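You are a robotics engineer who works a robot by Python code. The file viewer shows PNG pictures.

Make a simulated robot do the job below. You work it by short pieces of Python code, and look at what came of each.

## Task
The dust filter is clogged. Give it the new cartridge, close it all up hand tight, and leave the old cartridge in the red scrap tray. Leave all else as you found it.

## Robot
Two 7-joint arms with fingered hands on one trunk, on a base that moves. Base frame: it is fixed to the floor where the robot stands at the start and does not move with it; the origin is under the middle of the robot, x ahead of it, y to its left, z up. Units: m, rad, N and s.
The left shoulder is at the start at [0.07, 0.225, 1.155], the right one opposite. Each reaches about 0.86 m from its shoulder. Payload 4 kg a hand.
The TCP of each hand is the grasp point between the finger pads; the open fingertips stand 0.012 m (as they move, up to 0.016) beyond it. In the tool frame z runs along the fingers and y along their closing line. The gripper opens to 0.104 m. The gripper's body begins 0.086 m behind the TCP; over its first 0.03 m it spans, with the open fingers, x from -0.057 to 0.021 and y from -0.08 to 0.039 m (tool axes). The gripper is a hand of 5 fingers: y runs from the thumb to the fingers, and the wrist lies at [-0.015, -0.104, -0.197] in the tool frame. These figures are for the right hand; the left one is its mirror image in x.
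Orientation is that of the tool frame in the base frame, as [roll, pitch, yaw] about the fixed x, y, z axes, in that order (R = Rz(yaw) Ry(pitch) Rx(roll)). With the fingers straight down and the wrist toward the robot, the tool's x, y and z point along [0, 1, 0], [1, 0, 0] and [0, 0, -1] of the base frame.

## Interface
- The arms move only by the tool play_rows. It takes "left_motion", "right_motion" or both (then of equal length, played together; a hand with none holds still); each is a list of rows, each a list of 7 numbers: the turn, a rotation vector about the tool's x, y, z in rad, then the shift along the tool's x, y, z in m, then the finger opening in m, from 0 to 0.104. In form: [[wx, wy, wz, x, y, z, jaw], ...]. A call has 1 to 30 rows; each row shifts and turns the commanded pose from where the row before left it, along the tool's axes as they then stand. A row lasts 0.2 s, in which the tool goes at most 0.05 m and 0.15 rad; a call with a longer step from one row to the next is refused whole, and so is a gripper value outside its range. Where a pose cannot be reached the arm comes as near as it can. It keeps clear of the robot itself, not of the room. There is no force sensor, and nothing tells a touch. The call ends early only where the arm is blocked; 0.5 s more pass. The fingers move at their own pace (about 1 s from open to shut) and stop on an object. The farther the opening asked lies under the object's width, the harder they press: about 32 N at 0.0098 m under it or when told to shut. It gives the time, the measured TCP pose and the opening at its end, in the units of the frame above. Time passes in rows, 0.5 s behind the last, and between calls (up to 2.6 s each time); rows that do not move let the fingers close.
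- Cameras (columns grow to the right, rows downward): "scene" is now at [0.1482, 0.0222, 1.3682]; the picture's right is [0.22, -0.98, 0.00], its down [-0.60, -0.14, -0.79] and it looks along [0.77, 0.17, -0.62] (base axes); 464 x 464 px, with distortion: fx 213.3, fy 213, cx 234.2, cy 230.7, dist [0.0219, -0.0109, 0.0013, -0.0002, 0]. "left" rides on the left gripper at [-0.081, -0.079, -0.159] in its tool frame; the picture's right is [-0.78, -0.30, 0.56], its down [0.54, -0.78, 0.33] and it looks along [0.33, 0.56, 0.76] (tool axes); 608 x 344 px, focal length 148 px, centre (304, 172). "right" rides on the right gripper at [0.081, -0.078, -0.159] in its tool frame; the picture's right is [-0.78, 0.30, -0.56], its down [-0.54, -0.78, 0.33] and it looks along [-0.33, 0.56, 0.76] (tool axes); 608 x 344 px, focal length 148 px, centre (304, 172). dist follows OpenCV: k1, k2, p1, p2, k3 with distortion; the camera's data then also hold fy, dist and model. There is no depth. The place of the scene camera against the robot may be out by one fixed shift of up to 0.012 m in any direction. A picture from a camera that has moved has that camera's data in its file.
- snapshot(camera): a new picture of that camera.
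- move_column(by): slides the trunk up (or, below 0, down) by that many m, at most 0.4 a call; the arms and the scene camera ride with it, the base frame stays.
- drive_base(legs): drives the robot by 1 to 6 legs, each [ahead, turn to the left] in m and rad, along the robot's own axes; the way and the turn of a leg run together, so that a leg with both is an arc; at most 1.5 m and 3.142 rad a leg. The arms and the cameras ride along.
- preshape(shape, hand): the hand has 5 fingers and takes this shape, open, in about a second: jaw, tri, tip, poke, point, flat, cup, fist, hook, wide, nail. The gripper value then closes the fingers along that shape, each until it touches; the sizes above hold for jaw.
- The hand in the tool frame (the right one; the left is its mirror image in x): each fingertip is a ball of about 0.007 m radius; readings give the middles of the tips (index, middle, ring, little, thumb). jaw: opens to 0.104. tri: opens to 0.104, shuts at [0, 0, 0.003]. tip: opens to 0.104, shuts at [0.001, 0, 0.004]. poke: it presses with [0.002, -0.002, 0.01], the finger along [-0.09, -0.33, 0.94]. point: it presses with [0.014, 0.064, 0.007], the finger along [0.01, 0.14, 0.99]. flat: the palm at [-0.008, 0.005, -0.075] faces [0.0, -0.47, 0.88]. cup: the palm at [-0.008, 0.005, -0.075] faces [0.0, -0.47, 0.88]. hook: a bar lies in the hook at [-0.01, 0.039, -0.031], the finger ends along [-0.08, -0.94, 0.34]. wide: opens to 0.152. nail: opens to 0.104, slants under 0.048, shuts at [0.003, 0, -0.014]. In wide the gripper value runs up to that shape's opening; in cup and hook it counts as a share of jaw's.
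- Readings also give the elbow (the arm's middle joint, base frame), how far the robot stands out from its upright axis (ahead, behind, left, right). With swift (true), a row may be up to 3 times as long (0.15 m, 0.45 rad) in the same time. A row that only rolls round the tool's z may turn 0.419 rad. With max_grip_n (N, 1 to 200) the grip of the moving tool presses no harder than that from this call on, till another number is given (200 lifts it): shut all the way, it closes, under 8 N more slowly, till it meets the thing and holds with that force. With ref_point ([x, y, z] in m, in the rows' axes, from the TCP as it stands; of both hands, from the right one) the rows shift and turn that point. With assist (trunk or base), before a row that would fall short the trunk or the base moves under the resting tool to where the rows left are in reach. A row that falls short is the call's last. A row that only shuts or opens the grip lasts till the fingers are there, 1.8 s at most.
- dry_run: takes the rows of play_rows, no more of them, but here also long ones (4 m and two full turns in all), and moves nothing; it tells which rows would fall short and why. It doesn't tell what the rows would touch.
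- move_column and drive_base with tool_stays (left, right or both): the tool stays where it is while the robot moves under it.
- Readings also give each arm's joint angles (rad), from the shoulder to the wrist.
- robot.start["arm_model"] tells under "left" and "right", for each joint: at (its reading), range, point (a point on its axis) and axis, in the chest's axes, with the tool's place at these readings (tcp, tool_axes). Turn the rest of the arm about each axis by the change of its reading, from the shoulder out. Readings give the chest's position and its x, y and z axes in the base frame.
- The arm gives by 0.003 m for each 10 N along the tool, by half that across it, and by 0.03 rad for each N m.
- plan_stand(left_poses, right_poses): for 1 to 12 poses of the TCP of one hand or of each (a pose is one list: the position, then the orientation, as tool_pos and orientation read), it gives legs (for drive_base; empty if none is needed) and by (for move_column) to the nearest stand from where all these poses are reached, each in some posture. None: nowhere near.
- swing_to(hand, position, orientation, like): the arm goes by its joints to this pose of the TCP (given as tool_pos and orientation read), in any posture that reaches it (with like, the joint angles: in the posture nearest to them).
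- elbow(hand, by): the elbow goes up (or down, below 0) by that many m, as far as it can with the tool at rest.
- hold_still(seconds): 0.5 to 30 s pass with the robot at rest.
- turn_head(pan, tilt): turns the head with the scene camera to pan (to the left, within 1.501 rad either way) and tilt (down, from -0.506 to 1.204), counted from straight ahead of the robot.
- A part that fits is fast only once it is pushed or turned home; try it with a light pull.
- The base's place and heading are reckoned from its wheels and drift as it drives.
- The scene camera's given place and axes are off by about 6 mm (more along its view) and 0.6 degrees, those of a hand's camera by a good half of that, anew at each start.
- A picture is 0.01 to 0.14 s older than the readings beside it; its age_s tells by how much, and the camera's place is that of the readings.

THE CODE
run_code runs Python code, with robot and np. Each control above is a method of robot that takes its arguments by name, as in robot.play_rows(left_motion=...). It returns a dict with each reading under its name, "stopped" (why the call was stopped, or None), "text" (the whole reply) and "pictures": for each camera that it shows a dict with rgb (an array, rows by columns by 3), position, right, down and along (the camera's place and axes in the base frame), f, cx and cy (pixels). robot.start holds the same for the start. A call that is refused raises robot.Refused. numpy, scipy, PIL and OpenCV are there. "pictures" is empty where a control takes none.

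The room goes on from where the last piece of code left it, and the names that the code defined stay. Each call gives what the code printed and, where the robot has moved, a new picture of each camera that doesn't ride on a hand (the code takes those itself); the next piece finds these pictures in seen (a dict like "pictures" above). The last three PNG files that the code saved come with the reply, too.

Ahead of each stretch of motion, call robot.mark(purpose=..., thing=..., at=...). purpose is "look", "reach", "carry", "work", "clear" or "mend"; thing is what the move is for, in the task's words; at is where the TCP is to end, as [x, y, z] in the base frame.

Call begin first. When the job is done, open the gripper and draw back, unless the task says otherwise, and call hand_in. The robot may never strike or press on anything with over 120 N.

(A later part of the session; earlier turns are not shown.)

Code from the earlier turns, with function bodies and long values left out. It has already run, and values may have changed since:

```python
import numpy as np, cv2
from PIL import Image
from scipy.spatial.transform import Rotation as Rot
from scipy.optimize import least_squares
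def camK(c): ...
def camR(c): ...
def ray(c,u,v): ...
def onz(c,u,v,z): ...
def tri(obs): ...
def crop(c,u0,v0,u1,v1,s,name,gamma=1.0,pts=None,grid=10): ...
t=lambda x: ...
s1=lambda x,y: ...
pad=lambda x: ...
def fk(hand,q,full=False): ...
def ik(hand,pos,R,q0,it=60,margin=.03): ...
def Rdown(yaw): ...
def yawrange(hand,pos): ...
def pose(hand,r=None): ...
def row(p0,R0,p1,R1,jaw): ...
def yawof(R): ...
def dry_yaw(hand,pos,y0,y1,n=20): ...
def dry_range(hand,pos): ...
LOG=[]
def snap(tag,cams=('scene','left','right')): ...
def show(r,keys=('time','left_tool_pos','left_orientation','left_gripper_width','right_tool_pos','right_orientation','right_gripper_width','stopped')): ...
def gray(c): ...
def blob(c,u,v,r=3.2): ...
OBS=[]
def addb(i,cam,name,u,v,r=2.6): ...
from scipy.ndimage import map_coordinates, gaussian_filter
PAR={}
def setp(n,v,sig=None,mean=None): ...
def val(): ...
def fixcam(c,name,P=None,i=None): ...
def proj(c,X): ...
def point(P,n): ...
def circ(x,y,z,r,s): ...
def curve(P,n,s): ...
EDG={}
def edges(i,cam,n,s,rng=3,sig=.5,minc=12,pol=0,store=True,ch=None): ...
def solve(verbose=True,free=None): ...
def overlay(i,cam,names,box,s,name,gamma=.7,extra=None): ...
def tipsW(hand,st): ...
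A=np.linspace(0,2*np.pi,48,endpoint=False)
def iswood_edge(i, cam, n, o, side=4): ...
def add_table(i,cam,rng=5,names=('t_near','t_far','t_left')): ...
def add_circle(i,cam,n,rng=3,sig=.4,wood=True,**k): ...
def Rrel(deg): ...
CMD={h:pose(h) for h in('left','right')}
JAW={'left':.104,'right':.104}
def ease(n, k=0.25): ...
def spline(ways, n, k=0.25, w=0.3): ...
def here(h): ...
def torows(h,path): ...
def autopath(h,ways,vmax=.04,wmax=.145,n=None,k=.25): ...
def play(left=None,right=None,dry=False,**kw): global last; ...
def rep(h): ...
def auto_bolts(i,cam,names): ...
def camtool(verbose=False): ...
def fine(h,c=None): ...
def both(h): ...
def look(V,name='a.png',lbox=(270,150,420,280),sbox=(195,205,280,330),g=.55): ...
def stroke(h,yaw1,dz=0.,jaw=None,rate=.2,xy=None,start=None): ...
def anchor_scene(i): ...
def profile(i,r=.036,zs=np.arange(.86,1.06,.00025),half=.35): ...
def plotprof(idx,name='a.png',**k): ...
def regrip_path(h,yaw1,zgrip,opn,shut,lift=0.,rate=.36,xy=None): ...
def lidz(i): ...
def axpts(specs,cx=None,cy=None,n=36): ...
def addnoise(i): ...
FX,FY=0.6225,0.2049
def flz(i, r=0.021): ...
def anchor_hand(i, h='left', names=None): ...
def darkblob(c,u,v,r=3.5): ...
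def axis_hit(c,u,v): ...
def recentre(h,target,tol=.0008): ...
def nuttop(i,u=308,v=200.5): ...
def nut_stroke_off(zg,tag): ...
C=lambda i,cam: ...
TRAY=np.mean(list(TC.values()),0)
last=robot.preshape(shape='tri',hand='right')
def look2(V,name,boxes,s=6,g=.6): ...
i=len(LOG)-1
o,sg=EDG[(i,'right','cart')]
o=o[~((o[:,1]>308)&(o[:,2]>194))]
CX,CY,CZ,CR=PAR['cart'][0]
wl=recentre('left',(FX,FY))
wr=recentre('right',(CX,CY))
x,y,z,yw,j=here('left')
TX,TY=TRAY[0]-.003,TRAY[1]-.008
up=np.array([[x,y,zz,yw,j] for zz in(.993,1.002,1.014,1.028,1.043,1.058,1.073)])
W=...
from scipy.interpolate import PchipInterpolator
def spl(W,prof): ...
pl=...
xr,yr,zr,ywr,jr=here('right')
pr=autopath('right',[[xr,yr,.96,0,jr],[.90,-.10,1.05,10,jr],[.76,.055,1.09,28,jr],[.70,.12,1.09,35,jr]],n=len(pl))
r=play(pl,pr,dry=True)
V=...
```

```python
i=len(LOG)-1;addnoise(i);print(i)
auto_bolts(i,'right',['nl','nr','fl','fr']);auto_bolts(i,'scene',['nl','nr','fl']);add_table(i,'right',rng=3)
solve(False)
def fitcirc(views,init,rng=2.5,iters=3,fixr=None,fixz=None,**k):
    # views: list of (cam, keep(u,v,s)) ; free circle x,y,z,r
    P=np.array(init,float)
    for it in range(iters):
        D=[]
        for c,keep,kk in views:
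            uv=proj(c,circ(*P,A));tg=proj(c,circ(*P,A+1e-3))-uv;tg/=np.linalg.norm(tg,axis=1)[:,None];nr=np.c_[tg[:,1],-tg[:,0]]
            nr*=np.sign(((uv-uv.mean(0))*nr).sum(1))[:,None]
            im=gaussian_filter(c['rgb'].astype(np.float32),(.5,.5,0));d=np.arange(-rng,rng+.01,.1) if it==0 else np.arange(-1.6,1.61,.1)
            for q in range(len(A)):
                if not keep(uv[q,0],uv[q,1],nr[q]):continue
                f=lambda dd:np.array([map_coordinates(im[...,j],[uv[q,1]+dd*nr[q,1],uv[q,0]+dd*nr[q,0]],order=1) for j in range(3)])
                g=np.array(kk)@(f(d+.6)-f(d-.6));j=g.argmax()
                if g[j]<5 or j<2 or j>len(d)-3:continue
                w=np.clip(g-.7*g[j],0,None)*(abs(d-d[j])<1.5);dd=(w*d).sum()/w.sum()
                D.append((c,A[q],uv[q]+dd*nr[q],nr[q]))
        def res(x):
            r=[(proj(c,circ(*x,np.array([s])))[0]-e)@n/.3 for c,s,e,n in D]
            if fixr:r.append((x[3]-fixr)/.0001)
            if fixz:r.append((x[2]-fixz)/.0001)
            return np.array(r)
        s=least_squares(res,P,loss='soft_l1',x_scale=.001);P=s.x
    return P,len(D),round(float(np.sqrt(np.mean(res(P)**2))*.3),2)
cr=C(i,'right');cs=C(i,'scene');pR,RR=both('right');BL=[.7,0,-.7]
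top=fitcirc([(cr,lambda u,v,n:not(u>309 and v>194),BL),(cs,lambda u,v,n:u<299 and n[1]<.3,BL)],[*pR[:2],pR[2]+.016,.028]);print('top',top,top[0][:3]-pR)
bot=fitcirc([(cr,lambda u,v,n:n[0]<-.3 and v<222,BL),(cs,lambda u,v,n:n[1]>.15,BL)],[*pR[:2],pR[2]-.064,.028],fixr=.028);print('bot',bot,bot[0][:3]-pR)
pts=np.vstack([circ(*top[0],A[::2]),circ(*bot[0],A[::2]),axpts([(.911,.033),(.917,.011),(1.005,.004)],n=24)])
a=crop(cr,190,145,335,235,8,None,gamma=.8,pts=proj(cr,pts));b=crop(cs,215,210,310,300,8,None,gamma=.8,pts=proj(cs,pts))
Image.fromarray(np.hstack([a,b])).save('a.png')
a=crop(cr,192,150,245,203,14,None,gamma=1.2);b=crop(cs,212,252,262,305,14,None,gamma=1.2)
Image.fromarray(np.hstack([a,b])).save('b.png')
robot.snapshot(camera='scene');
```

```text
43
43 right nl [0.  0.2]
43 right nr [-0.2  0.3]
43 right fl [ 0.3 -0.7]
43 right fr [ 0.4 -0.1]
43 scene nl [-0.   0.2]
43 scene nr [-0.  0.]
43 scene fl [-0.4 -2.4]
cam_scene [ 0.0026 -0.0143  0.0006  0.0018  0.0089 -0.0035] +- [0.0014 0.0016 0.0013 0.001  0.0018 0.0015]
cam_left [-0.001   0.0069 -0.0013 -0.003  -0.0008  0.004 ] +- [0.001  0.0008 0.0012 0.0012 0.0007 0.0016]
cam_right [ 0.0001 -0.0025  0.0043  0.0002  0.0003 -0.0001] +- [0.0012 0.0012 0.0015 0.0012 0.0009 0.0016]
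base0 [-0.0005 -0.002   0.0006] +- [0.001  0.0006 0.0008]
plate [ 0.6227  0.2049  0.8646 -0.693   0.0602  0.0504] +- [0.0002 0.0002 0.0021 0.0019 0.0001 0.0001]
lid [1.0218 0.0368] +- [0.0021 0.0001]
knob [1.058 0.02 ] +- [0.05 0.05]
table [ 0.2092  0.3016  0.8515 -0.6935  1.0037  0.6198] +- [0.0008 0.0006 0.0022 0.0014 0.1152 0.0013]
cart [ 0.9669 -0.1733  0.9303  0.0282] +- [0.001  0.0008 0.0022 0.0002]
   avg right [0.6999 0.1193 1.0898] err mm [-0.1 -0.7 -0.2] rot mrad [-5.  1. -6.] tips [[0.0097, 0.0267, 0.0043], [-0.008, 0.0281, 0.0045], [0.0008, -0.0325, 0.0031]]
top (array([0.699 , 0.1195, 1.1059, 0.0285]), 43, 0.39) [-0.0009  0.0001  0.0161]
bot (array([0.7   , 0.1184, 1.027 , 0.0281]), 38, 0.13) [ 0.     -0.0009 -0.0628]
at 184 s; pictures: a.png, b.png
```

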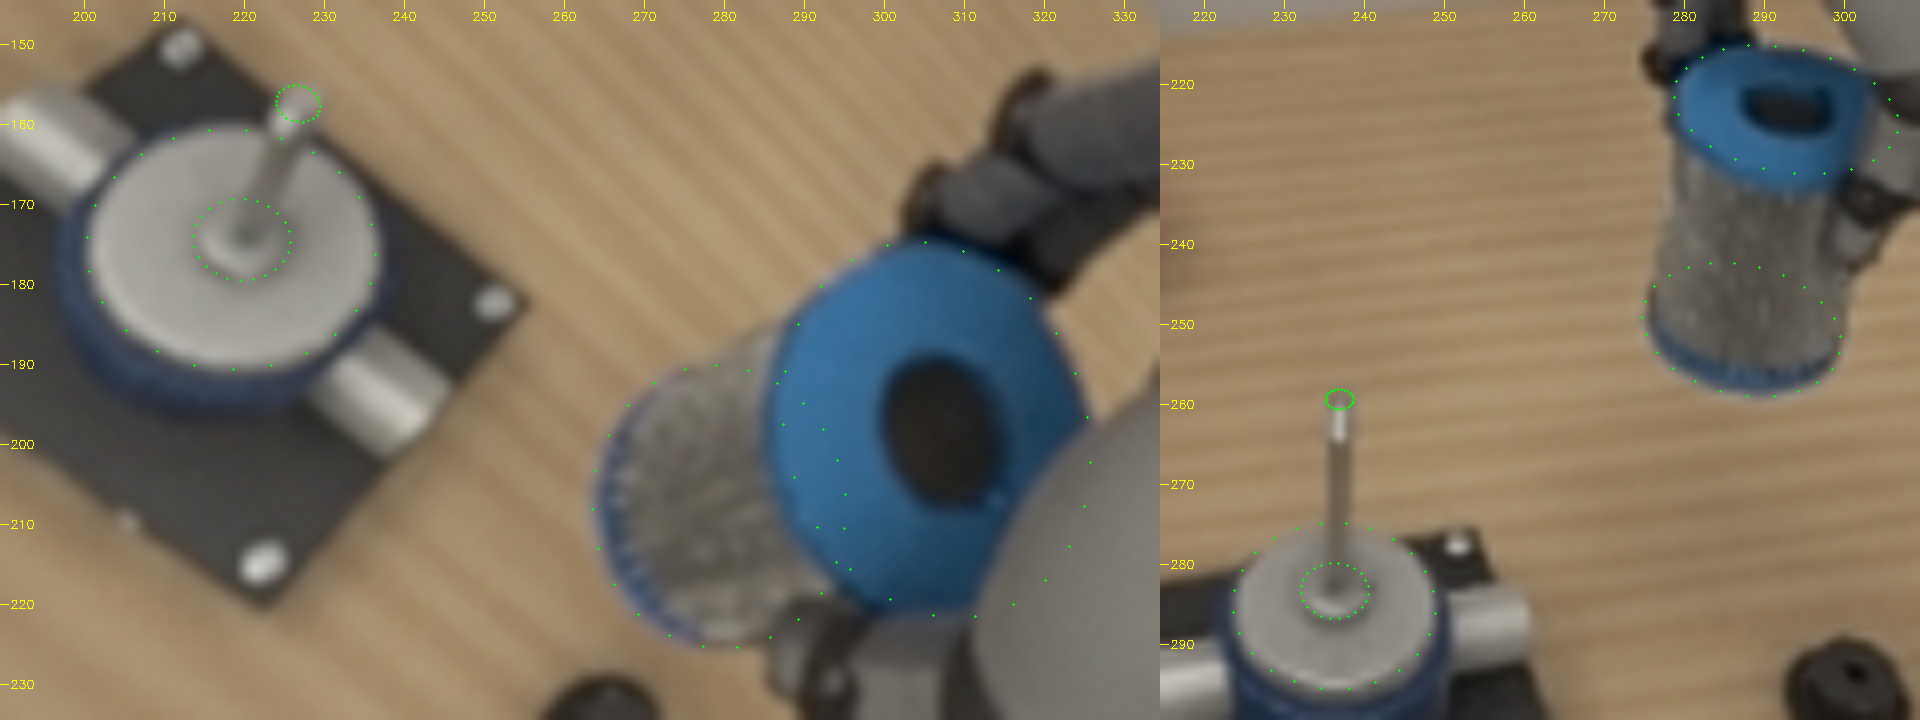

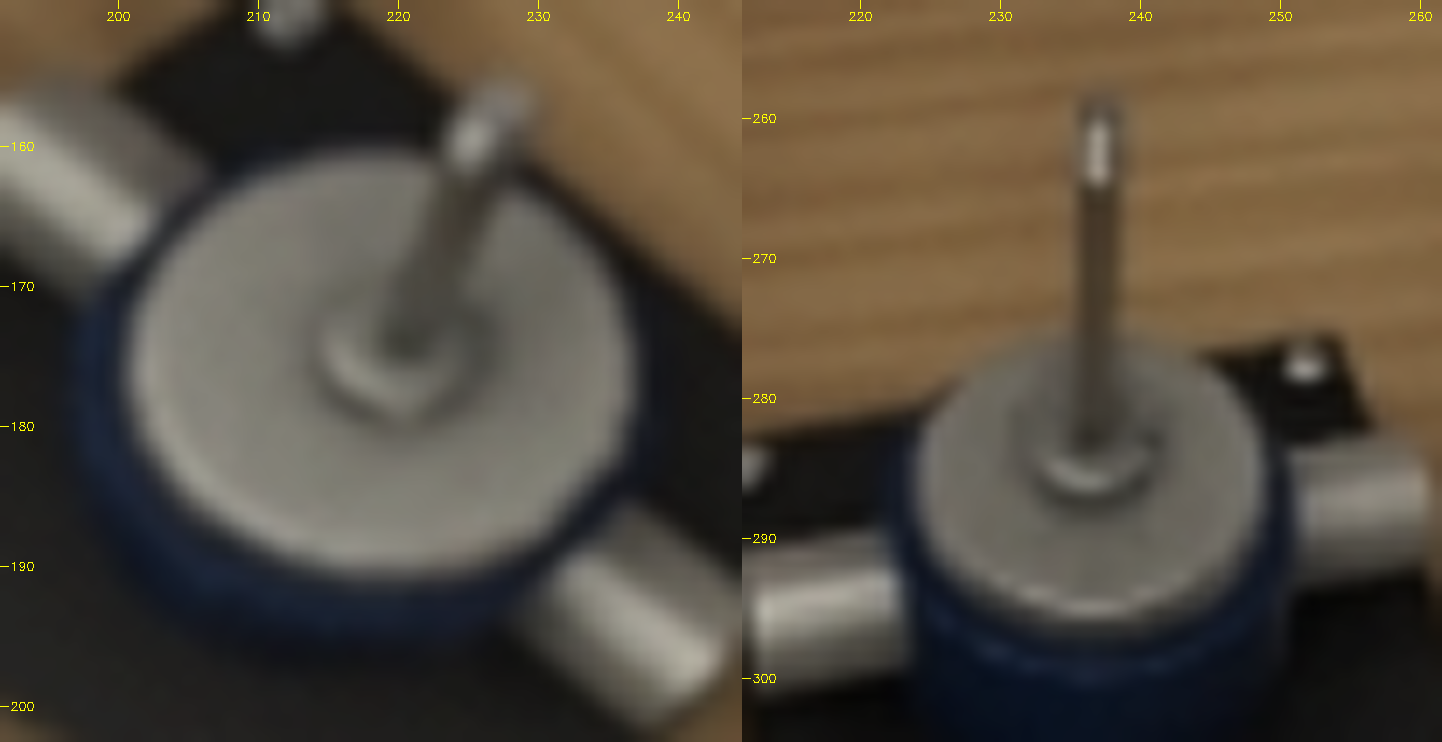

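```python
OBS[:]=[o for o in OBS if o[:3]!=(43,'scene','fl')]
FX,FY=0.6227,0.2049
robot.mark(purpose='carry',thing='new cartridge',at=[FX,FY,.974])
x,y,z,yw,j=here('left');xr,yr,zr,ywr,jr=here('right')
gx,gy=FX,FY+.0015
pr=autopath('right',[[gx+.012,gy-.013,1.09,39,jr],[gx,gy,1.082,40,jr],[gx,gy,1.07,40,jr]],vmax=.022,k=.3)
pr=np.vstack([pr,[[gx,gy,zz,40,jr] for zz in(1.063,1.053,1.041,1.028,1.015,1.003,.994,.988,.985)]])
pl=np.vstack([[[x,y,z+.001,yw,.08]]*4,spl([[x,y,z+.001,yw,.08],[x,y,.96,yw,.08],[x-.01,y-.02,1.02,0,.06]],[4,9,14,18,18,16,12,8,4])])
print(len(pr),pr[:,:3].round(4))
play(pl,pr);pR,RR=both('right');both('left')
V=snap('new_near');i=len(LOG)-1
cr=fixcam(V['right'],'right');cs=anchor_scene(i)
bot=fitcirc([(cr,lambda u,v,n:n[0]<-.3 and v<222,BL),(cs,lambda u,v,n:n[1]>.3,BL)],[*pR[:2],pR[2]-.063,.028],fixr=.028,rng=1.5);print('bot',bot,bot[0][:2]-[FX,FY])
look2(V,'a.png',[('right',(230,160,340,260)),('scene',(140,210,280,330))],s=7,g=.8)
```

```text
17 [[0.6948 0.126  1.09  ]
 [0.6838 0.1386 1.09  ]
 [0.6698 0.1544 1.09  ]
 [0.6562 0.1696 1.09  ]
 [0.6428 0.1845 1.09  ]
 [0.6285 0.2001 1.0882]
 [0.6227 0.2064 1.0784]
 [0.6227 0.2064 1.07  ]
 [0.6227 0.2064 1.063 ]
 [0.6227 0.2064 1.053 ]
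 [0.6227 0.2064 1.041 ]
 [0.6227 0.2064 1.028 ]
 [0.6227 0.2064 1.015 ]
 [0.6227 0.2064 1.003 ]
 [0.6227 0.2064 0.994 ]
 [0.6227 0.2064 0.988 ]
 [0.6227 0.2064 0.985 ]]
t=187.3 left pos [0.6815 0.4679 1.0197] yaw 0.0 err mm [ 1.2 -0.8 -0.3] rot mrad [-2. -2. -1.] w 0.0607 elbow [0.2812, 0.4727, 1.1427]
t=187.3 right pos [0.6221 0.2055 0.9834] yaw 40.0 err mm [-0.6 -0.9 -1.6] rot mrad [-1.  2. -1.] w 0.0417 elbow [0.7011, -0.1834, 1.1443]
   avg right [0.623  0.2054 0.983 ] err mm [ 0.3 -1.  -2. ] rot mrad [ 0.  3. -0.] tips [[0.0089, 0.0269, 0.0039], [-0.0079, 0.0273, 0.0037], [-0.0002, -0.0339, 0.0032]]
   avg left [0.6809 0.4684 1.0197] err mm [ 0.6 -0.3 -0.3] rot mrad [-2. -2. -0.] tips [[-0.0091, 0.037, 0.0036], [0.009, 0.037, 0.0041], [0.0004, -0.0378, 0.0031]]
bot (array([0.6242, 0.205 , 0.9189, 0.028 ]), 30, 0.26) [0.0015 0.0001]
at 187 s; pictures: scene, a.png
```

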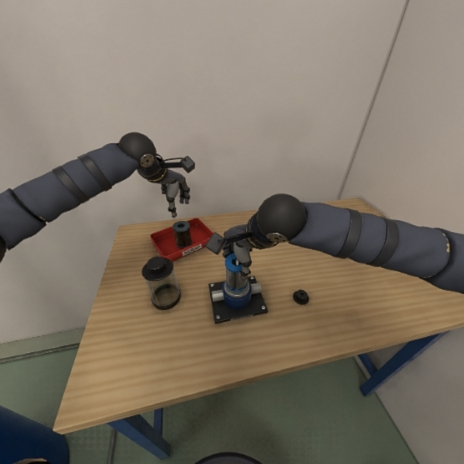

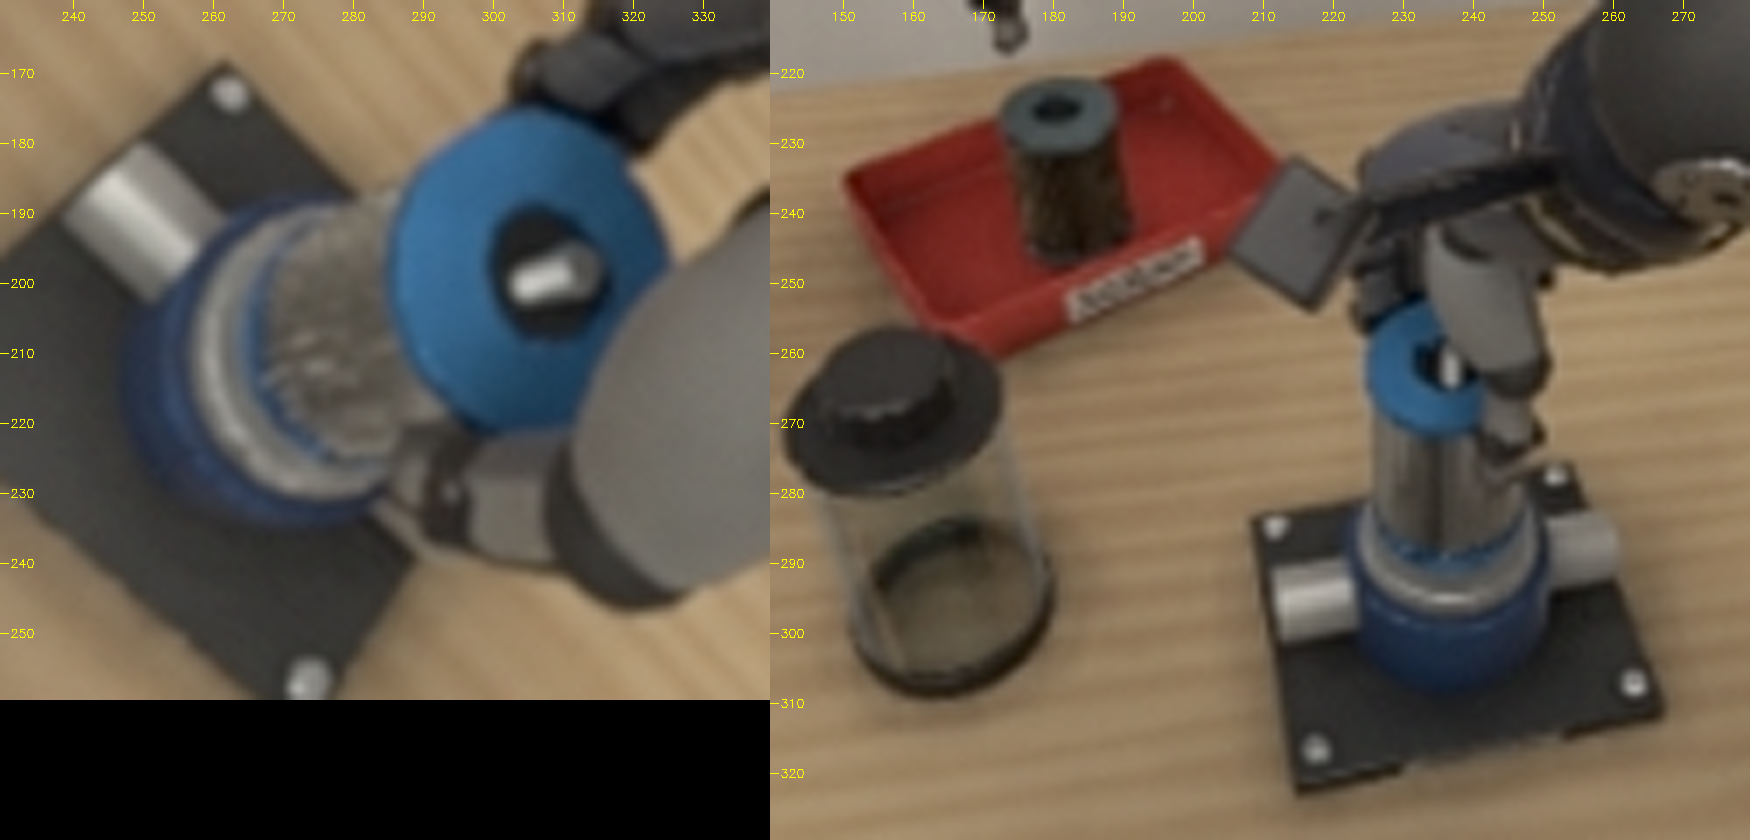

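```python
xr,yr,zr,ywr,jr=here('right')
play(right=[[xr-.0008,yr,zz,ywr,jr] for zz in(.983,.980,.977,.9745,.9725)]);pR,RR=both('right')
V=snap('new_seated');i=len(LOG)-1
cr=fixcam(V['right'],'right');cs=anchor_scene(i)
bot=fitcirc([(cr,lambda u,v,n:n[0]<-.3 and v<222,BL),(cs,lambda u,v,n:n[1]>.3,BL)],[*pR[:2],pR[2]-.063,.028],fixr=.028,rng=1.5);print('bot',bot,bot[0][:2]-[FX,FY])
top=fitcirc([(cr,lambda u,v,n:not(u>309 and v>194),BL),(cs,lambda u,v,n:u<234 and n[1]<.3,BL)],[*pR[:2],pR[2]+.016,.028]);print('top',top,top[0][:2]-[FX,FY])
a=crop(cr,240,165,335,245,9,None,gamma=.8);b=crop(cs,215,248,258,308,12,None,gamma=.7);c=crop(LOG[18]['pics']['scene'],215,248,258,308,12,None,gamma=.6)
Image.fromarray(np.hstack([a,b,c])).save('a.png')
```

```text
t=188.6 right pos [0.6226 0.2058 0.9733] yaw 40.0 err mm [ 0.7 -0.6  0.8] rot mrad [ 1.  2. -1.] w 0.0419 elbow [0.6994, -0.1825, 1.1358]
   avg right [0.6223 0.2056 0.9732] err mm [ 0.4 -0.8  0.7] rot mrad [ 3.  1. -1.] tips [[0.0089, 0.0269, 0.0039], [-0.0079, 0.0273, 0.0037], [-0.0002, -0.0339, 0.0032]]
bot (array([0.6225, 0.2043, 0.912 , 0.028 ]), 29, 0.2) [-0.0002 -0.0006]
top (array([0.6129, 0.2018, 1.0012, 0.0258]), 36, 0.36) [-0.0098 -0.0031]
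at 189 s; pictures: scene, a.png
```

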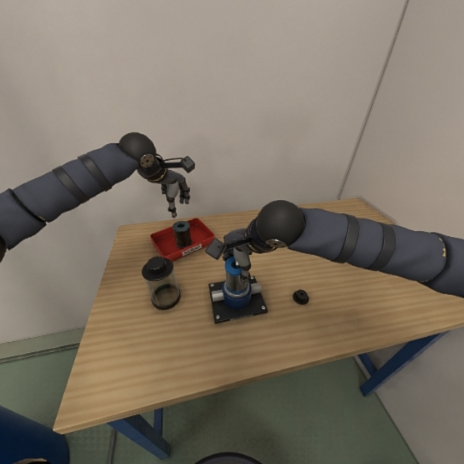

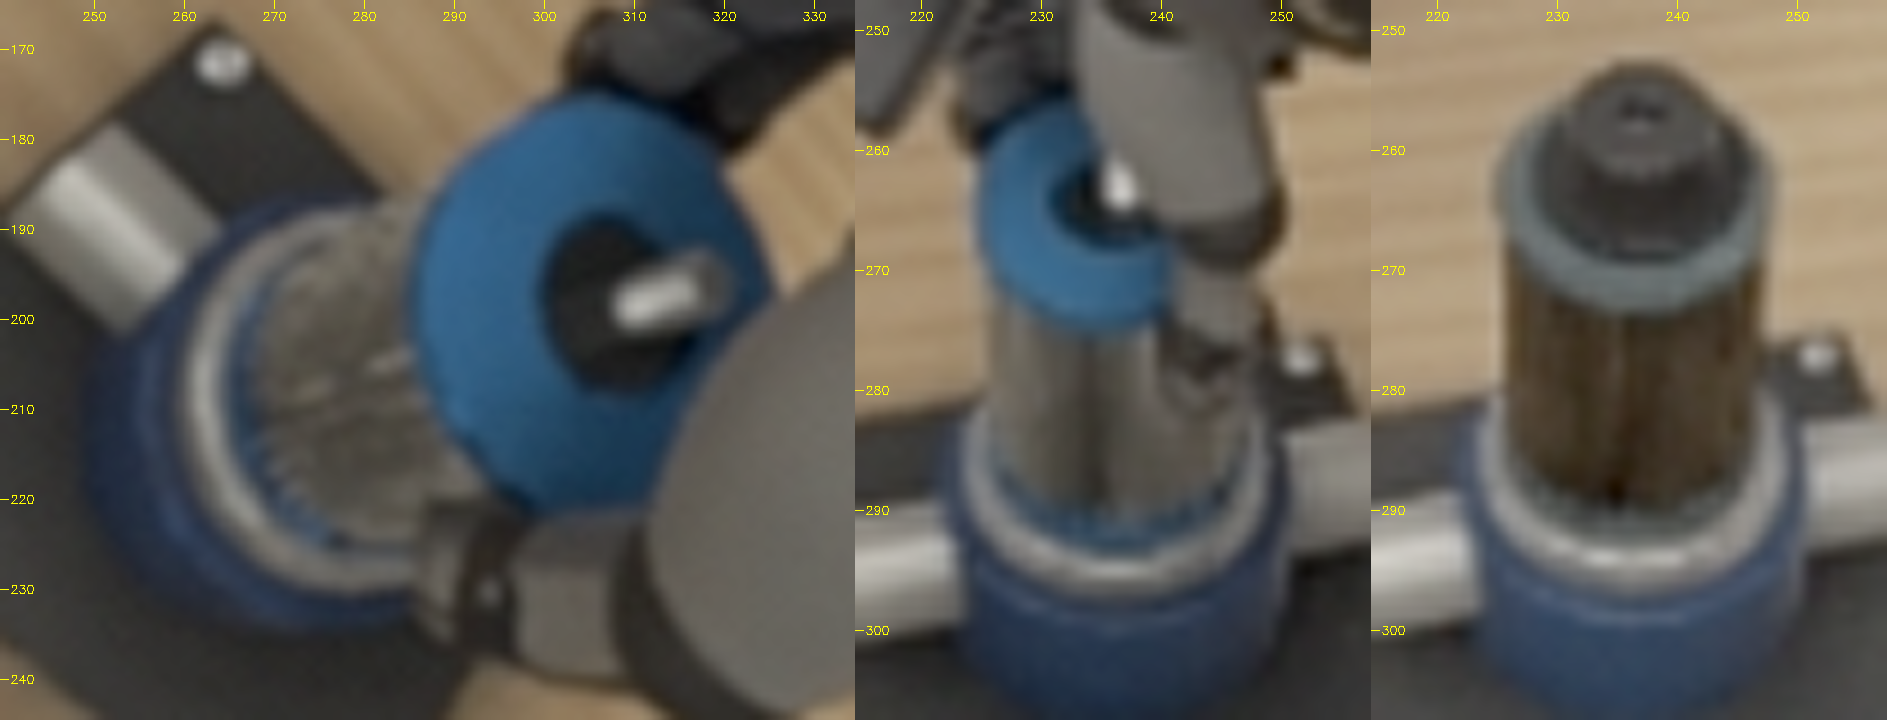

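```python
cr=C(43,'right');cs=anchor_scene(43)
obs=[]
cl=fixcam(LOG[39]['pics']['left'],'left');print(LOG[39]['tag'])
for c,(u,v) in((cs,(301.7,293.7)),(cr,(266.5,238)),(cl,(307.5,201))):
    uu,vv=darkblob(c,u,v,2.2 if c is not cl else 3.5);obs.append((c,uu,vv));print(round(uu,1),round(vv,1),onz(c,uu,vv,.8715))
print(tri(obs))
DK=[.58,.58,.58]
fl=fitcirc([(cs,lambda u,v,n:n[1]>-.3,DK),(cr,lambda u,v,n:True,DK),(cl,lambda u,v,n:n[0]>.2,DK)],[.736,.066,.854,.021]);print(fl)
pts=np.vstack([circ(*fl[0],A[::2]),circ(*fl[0][:2],.8715,.0145,A[::2])])
Image.fromarray(np.hstack([crop(cs,285,282,315,312,20,None,gamma=.5,pts=proj(cs,pts)),crop(cr,250,223,280,253,20,None,gamma=.5,pts=proj(cr,pts)),crop(cl,295,183,335,223,15,None,gamma=.5,pts=proj(cl,pts))])).save('a.png')
NX,NY=fl[0][:2]
base=[[FX,FY,1.05,40,.05],[NX,NY,1.0,40,.05],[NX,NY,.868,40,.05],[NX,NY,1.0,50,.05],[FX,FY,1.05,65,.05],[FX,FY,1.01,65,.05]]
r=play(right=base+[[FX,FY,1.01,y,.05] for y in range(50,-251,-15)],dry=True);print(r['text'])
```

```text
nut_released
301.4 293.6 [0.7336 0.0649 0.8715]
267.3 237.5 [0.7355 0.0653 0.8715]
307.3 201.1 [0.7346 0.0648 0.8715]
(array([0.7349, 0.0652, 0.8707]), [array([ 0. , -0.2]), array([-0.3,  0.1]), array([ 0.2, -0.2])])
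(array([0.7349, 0.0647, 0.8538, 0.0217]), 95, 0.23)
dry 27 right hand would fall short: row 17, 18, 19, 20, 21, 22, 23, 24, 25, 26, 27 (row 17: the arm would meet the robot's body; short by 0.0 m and 0.105 rad; another posture of the arm reaches the last pose; with assist the robot looks for a place from which the rows are in reach)
right fingertips at the last pose, as now bent (base frame): [[0.597, 0.218, 1.005], [0.609, 0.229, 1.005], [0.643, 0.219, 1
right hand would fall short: row 17, 18, 19, 20, 21, 22, 23, 24, 25, 26, 27 (row 17: the arm would meet the robot's body; short by 0.0 m and 0.105 rad; another posture of the arm reaches the last pose; with assist the robot looks for a place from which the rows are in reach)
right fingertips at the last pose, as now bent (base frame): [[0.597, 0.218, 1.005], [0.609, 0.229, 1.005], [0.643, 0.219, 1.075], [0.653, 0.227, 1.08], [0.647, 0.18, 1.006]]
at 189 s; pictures: scene, a.png
```

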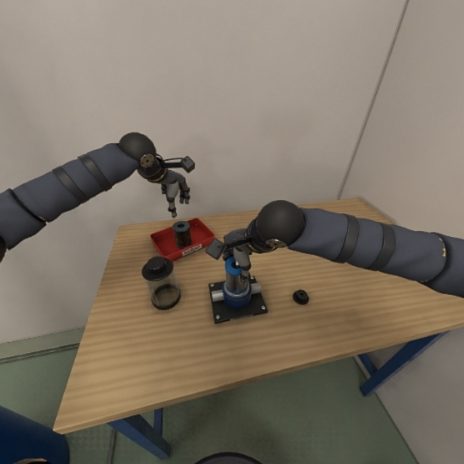

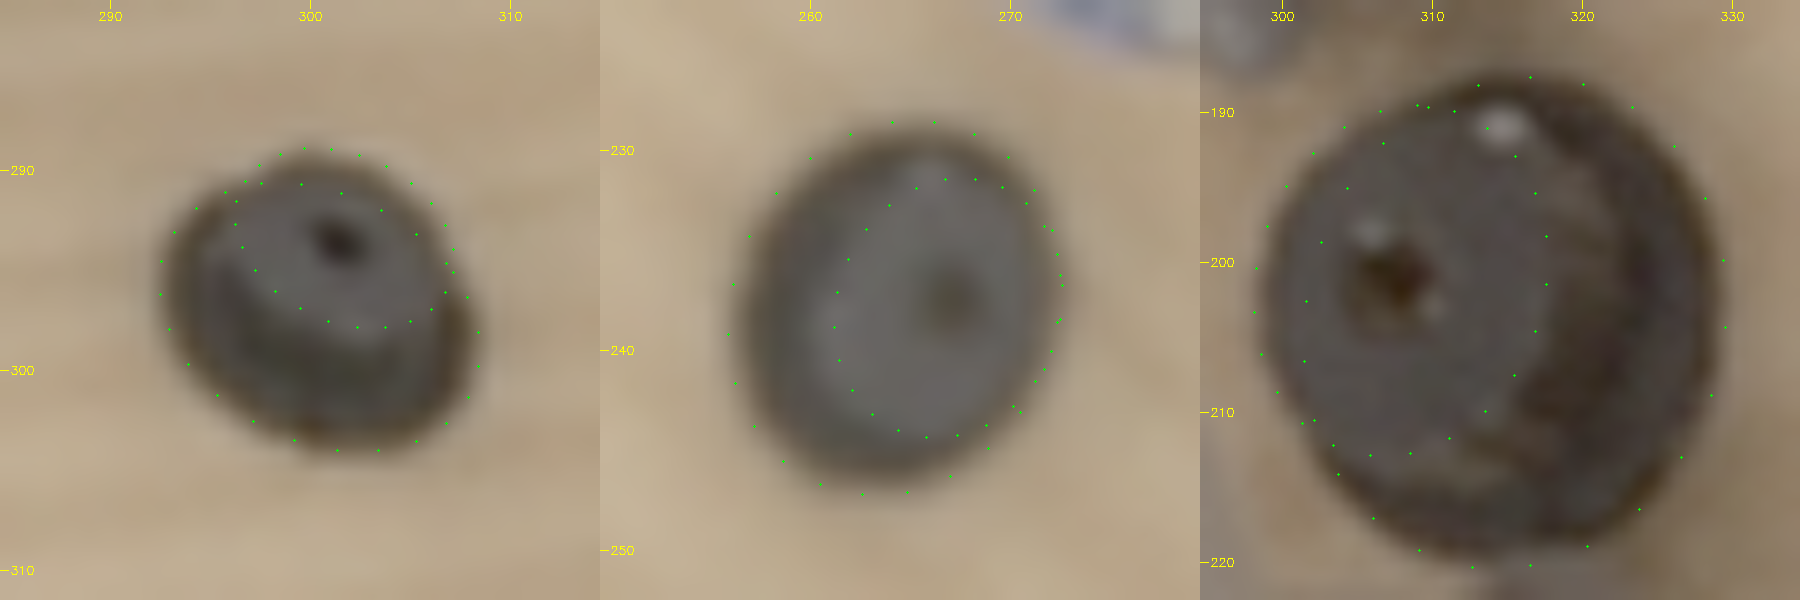

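```python
NX,NY=.7349,.0650
robot.mark(purpose='clear',thing='new cartridge',at=[.90,-.17,1.12])
xr,yr,zr,ywr,jr=here('right');x,y,z,yw,j=here('left')
pr=np.vstack([[xr,yr,zr+.001,ywr,jr],[xr,yr,zr+.001,ywr,.08]])
play(right=pr)
snap('new_released',('scene','right'))
robot.mark(purpose='reach',thing='cartridge nut',at=[NX,NY,.868])
pr=autopath('right',[[xr,yr,1.02,40,.08],[xr+.03,yr-.04,1.06,36,.08],[.80,-.04,1.11,18,.08],[.90,-.19,1.12,5,.08]],vmax=.04,k=.2)
pl=autopath('left',[[.715,.34,1.06,6,.055],[.733,.15,1.04,16,.05],[NX-.001,NY+.003,.96,20,.05],[NX-.001,NY,.925,20,.05]],vmax=.035)
pl=np.vstack([[here('left')]*5,pl]);print(len(pl),len(pr))
n=max(len(pl),len(pr));ex=lambda p:np.vstack([p]+[p[-1:]]*(n-len(p)));print(np.linalg.norm(ex(pl)[:,:3]-ex(pr)[:,:3],axis=1).round(2))
r=play(pl,pr,dry=True)
if 'every row' in r['text']:
    play(pl,pr);both('left')
    V=snap('over_nut');look2(V,'a.png',[('left',(270,150,400,280)),('scene',(190,220,330,340))],s=7,g=.7)
```

```text
t=190.3 right pos [0.6215 0.2056 0.9721] yaw 40.0 err mm [-0.4 -0.8 -1.4] rot mrad [-1.  2. -1.] w 0.0818 elbow [0.6994, -0.1825, 1.1358]
24 18
[0.27 0.27 0.27 0.3  0.32 0.34 0.36 0.37 0.37 0.37 0.38 0.38 0.38 0.39
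 0.39 0.39 0.39 0.38 0.36 0.34 0.34 0.35 0.36 0.36]
dry 24 every row is in reach
left fingertips at the last pose, as now bent (base frame): [[0.767, 0.085, 0.921], [0.755, 0.098, 0.921], [0.712, 0.078, 0.98], [0.704, 0.085, 0.987], [0.708, 0.038, 0.922]]
right fingertips at the last pose, as now bent (base frame): [[0.936, -0.16, 1.116], [0.944, -0.174, 1.116], [0.907, -0.215, 1.177], [0.911, -0.227, 1.183], [0.857, -0.215, 1.117]]
t=195.4 left pos [0.7347 0.0653 0.924 ] yaw 20.0 err mm [ 0.8  0.3 -1. ] rot mrad [ 2.  1. -5.] w 0.0511 elbow [0.495, 0.2711, 1.1419]
t=195.4 right pos [ 0.901  -0.1916  1.1194] yaw 5.0 err mm [ 1.  -1.6 -0.6] rot mrad [ 0.  2. -2.] w 0.0818 elbow [0.6309, -0.4627, 1.1754]
   avg left [0.734  0.0646 0.9245] err mm [ 0.1 -0.4 -0.5] rot mrad [ 2.  2. -4.] tips [[-0.0091, 0.0325, 0.0038], [0.009, 0.0317, 0.0036], [0.0, -0.0331, 0.0035]]
at 195 s; pictures: scene, a.png
```

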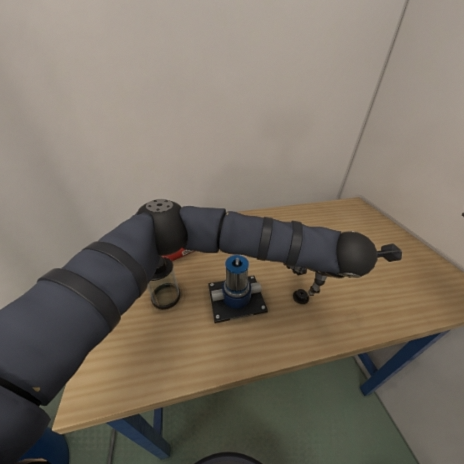

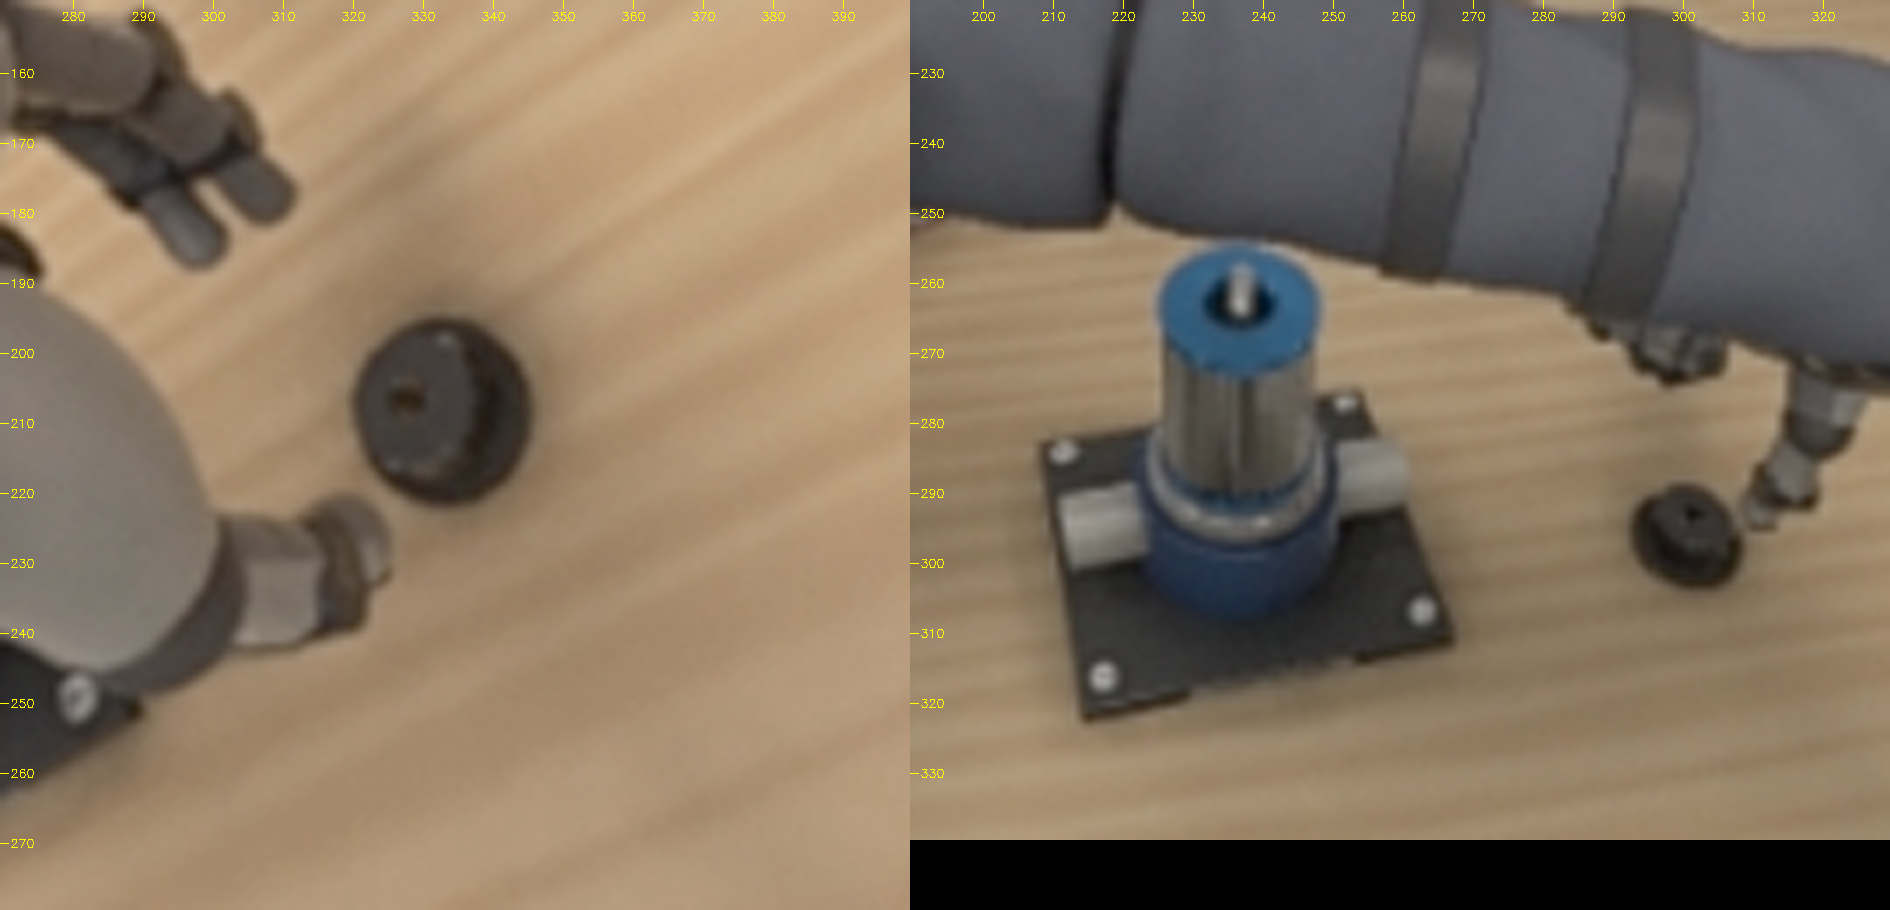

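```python
gx,gy=NX+.0003,NY+.0006
p=autopath('left',[[gx,gy,.89,20,.05],[gx,gy,.868,20,.05]],vmax=.016)
play(np.vstack([p,p[-1],[gx,gy,.868,20,0.]]),max_grip_n=20);pp,_=both('left')
V=snap('nut_picked',('scene','left'));print(darkblob(V['left'],307.5,201),darkblob(LOG[36]['pics']['left'],307.5,201),LOG[36]['tag'])
if .013<last['left_gripper_width']<.026:
    robot.mark(purpose='carry',thing='cartridge nut',at=[FX,FY,1.013])
    p=autopath('left',[[gx,gy,.91,22,0],[.705,.10,1.02,55,0],[.64,.185,1.05,95,0],[FX-.0003,FY+.001,1.04,105,0],[FX-.0003,FY+.001,1.028,105,0]],vmax=.028)
    play(p);both('left')
    V=snap('nut_over',('scene','left'));print(darkblob(V['left'],307.5,201))
    look2(V,'a.png',[('left',(280,165,405,270)),('scene',(205,225,275,330))],s=9,g=.5)
```

```text
t=198.4 left pos [0.7367 0.0663 0.8684] yaw 20.0 err mm [1.5 0.7 0.4] rot mrad [ 1.  2. -1.] w 0.0224 elbow [0.4918, 0.2651, 1.0975]
   avg left [0.7357 0.0664 0.8679] err mm [ 0.5  0.8 -0.1] rot mrad [ 1.  2. -2.] tips [[-0.0084, 0.0147, 0.0046], [0.0093, 0.0151, 0.0035], [-0.0009, -0.02, 0.0022]]
(np.float64(307.7111199438842), np.float64(200.90970011772617)) (np.float64(307.6198964020963), np.float64(201.26824135094483)) nut6
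t=202.3 left pos [0.6243 0.2052 1.0268] yaw 105.0 err mm [ 1.9 -0.7 -1.2] rot mrad [-3.  1.  2.] w 0.0191 elbow [0.4398, 0.2918, 1.3223]
   avg left [0.6235 0.2056 1.0272] err mm [ 1.1 -0.3 -0.8] rot mrad [-4.  1.  2.] tips [[-0.0084, 0.0147, 0.0046], [0.0105, 0.0149, 0.0032], [-0.0009, -0.02, 0.0022]]
(np.float64(307.63577762044594), np.float64(201.37782087882016))
at 202 s; pictures: scene, a.png
```

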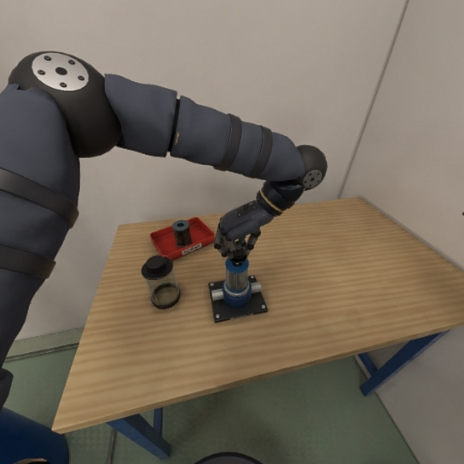

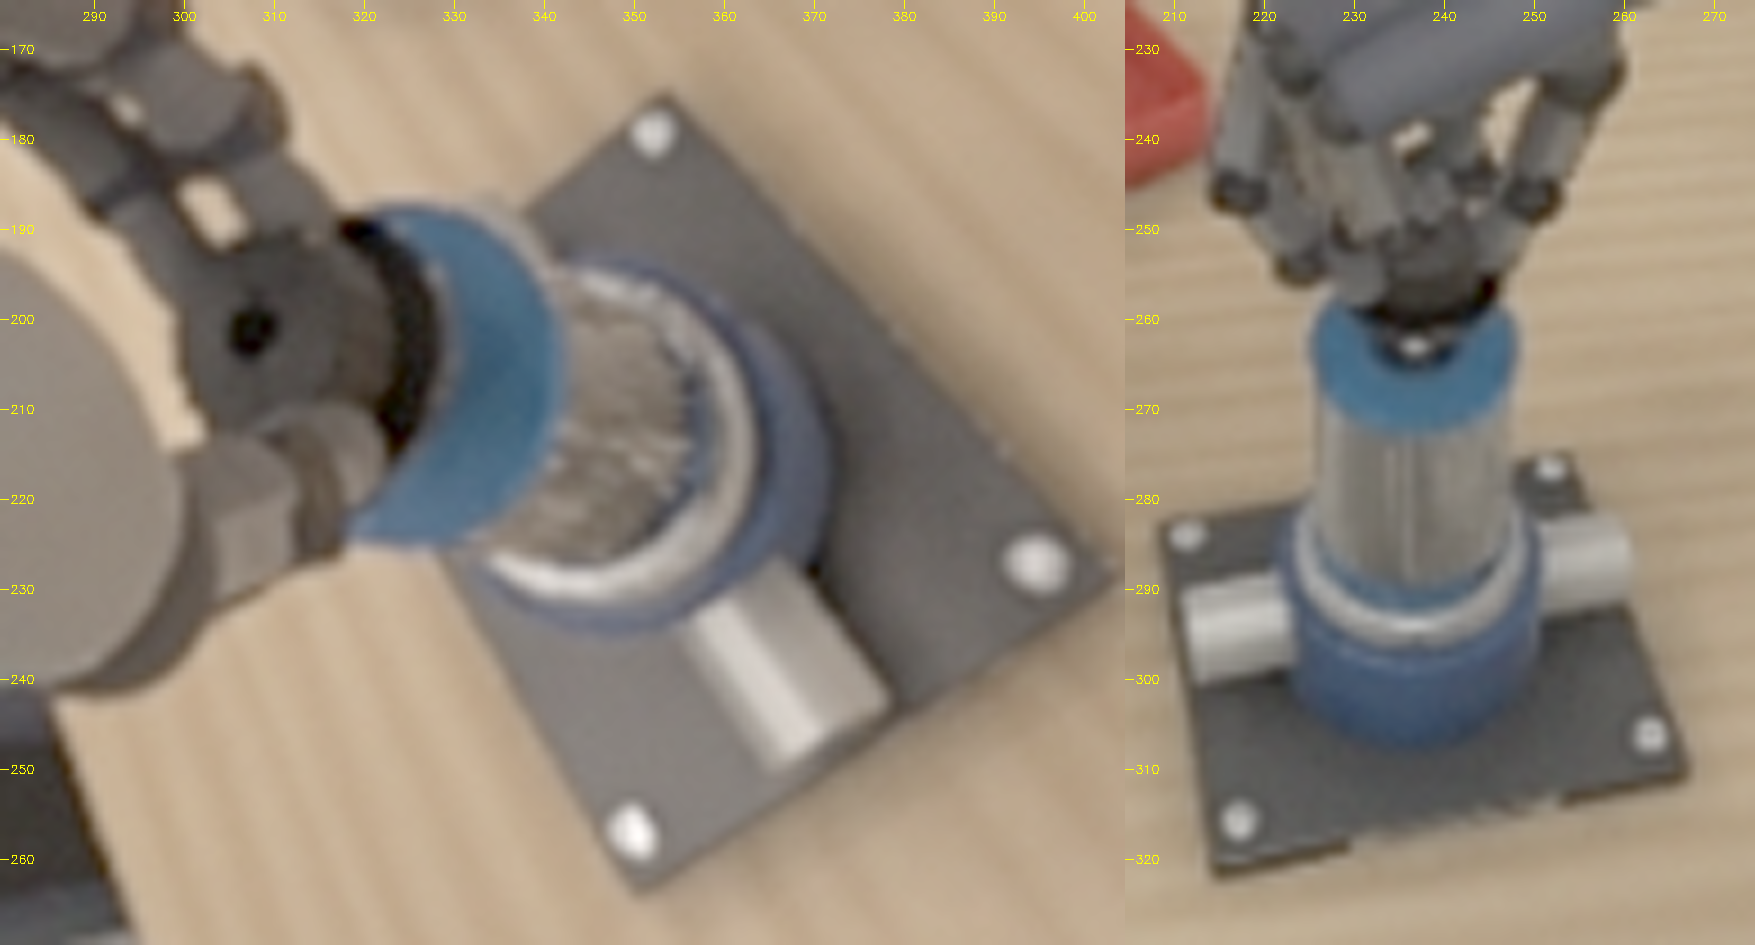

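```python
def tcp_by_bolts(i,names,h='left',table=True):
    key=f'n_{i}_{h}';setp(key,np.zeros(6),[.001]*3+[.0008]*3)
    global OBS,EDG
    O,E=list(OBS),dict(EDG);OBS[:]=[];EDG.clear()
    import io,contextlib
    with contextlib.redirect_stdout(io.StringIO()):
        auto_bolts(i,h,names)
        if table:add_table(i,h,rng=3)
        solve(False,free=[key])
    OBS[:]=O;EDG.clear();EDG.update(E)
    c=fixcam(LOG[i]['pics'][h],h,None,i);d=PAR[key][0];p,R=fine(h,LOG[i]['pics'][h]);c0=LOG[i]['pics'][h]['position']
    Rn=Rot.from_rotvec(d[:3]).as_matrix();PAR.pop(key)
    return c,c0+d[3:]+Rn@(p-c0)
i=len(LOG)-1
for k in(34,36,i):
    c,p=tcp_by_bolts(k,['fr','nr','fl']);u,v=darkblob(c,307.6,201);print(k,LOG[k]['tag'],p,'hole on axis',axis_hit(c,u,v),'hole at tcp+3.5',onz(c,u,v,p[2]+.0035))
print(CMD['left'][0])
robot.snapshot(camera='scene');
```

```text
34 nut5b [0.6218 0.2051 1.0136] hole on axis [0.6227 0.2051 1.0161] hole at tcp+3.5 [0.6234 0.2051 1.0171]
36 nut6 [0.6215 0.2056 1.0171] hole on axis [0.6227 0.2043 1.0214] hole at tcp+3.5 [0.6221 0.2043 1.0206]
49 nut_over [0.6219 0.2053 1.0275] hole on axis [0.6227 0.2039 1.0312] hole at tcp+3.5 [0.6225 0.2039 1.031 ]
[0.6224 0.2059 1.028 ]
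at 202 s; pictures: none, as the robot has not moved
```

```python
x,y,z,yw,j=here('left')
play([[x+.0002,y+.0007,zz,yw,j] for zz in(1.026,1.023,1.020,1.017,1.0145,1.0125)]);both('left')
V=snap('nut_on',('scene','left'));i=len(LOG)-1
c,p=tcp_by_bolts(i,['fr','nr','fl']);u,v=darkblob(c,307.6,201);print(p,u,v,'hole on axis',axis_hit(c,u,v))
look2(V,'a.png',[('left',(280,165,405,270)),('scene',(205,225,275,330))],s=9,g=.5)
```

```text
t=203.7 left pos [0.6236 0.206  1.0121] yaw 105.0 err mm [ 1.  -0.6 -0.4] rot mrad [-1.  0.  2.] w 0.0178 elbow [0.4437, 0.2861, 1.3117]
   avg left [0.6229 0.206  1.0119] err mm [ 0.3 -0.6 -0.6] rot mrad [-2.  1.  2.] tips [[-0.0084, 0.0147, 0.0046], [0.0105, 0.0149, 0.0032], [0.0001, -0.0203, 0.0031]]
[0.6219 0.2065 1.012 ] 307.4591412372307 201.28346900631269 hole on axis [0.6227 0.2051 1.0162]
at 204 s; pictures: scene, a.png
```

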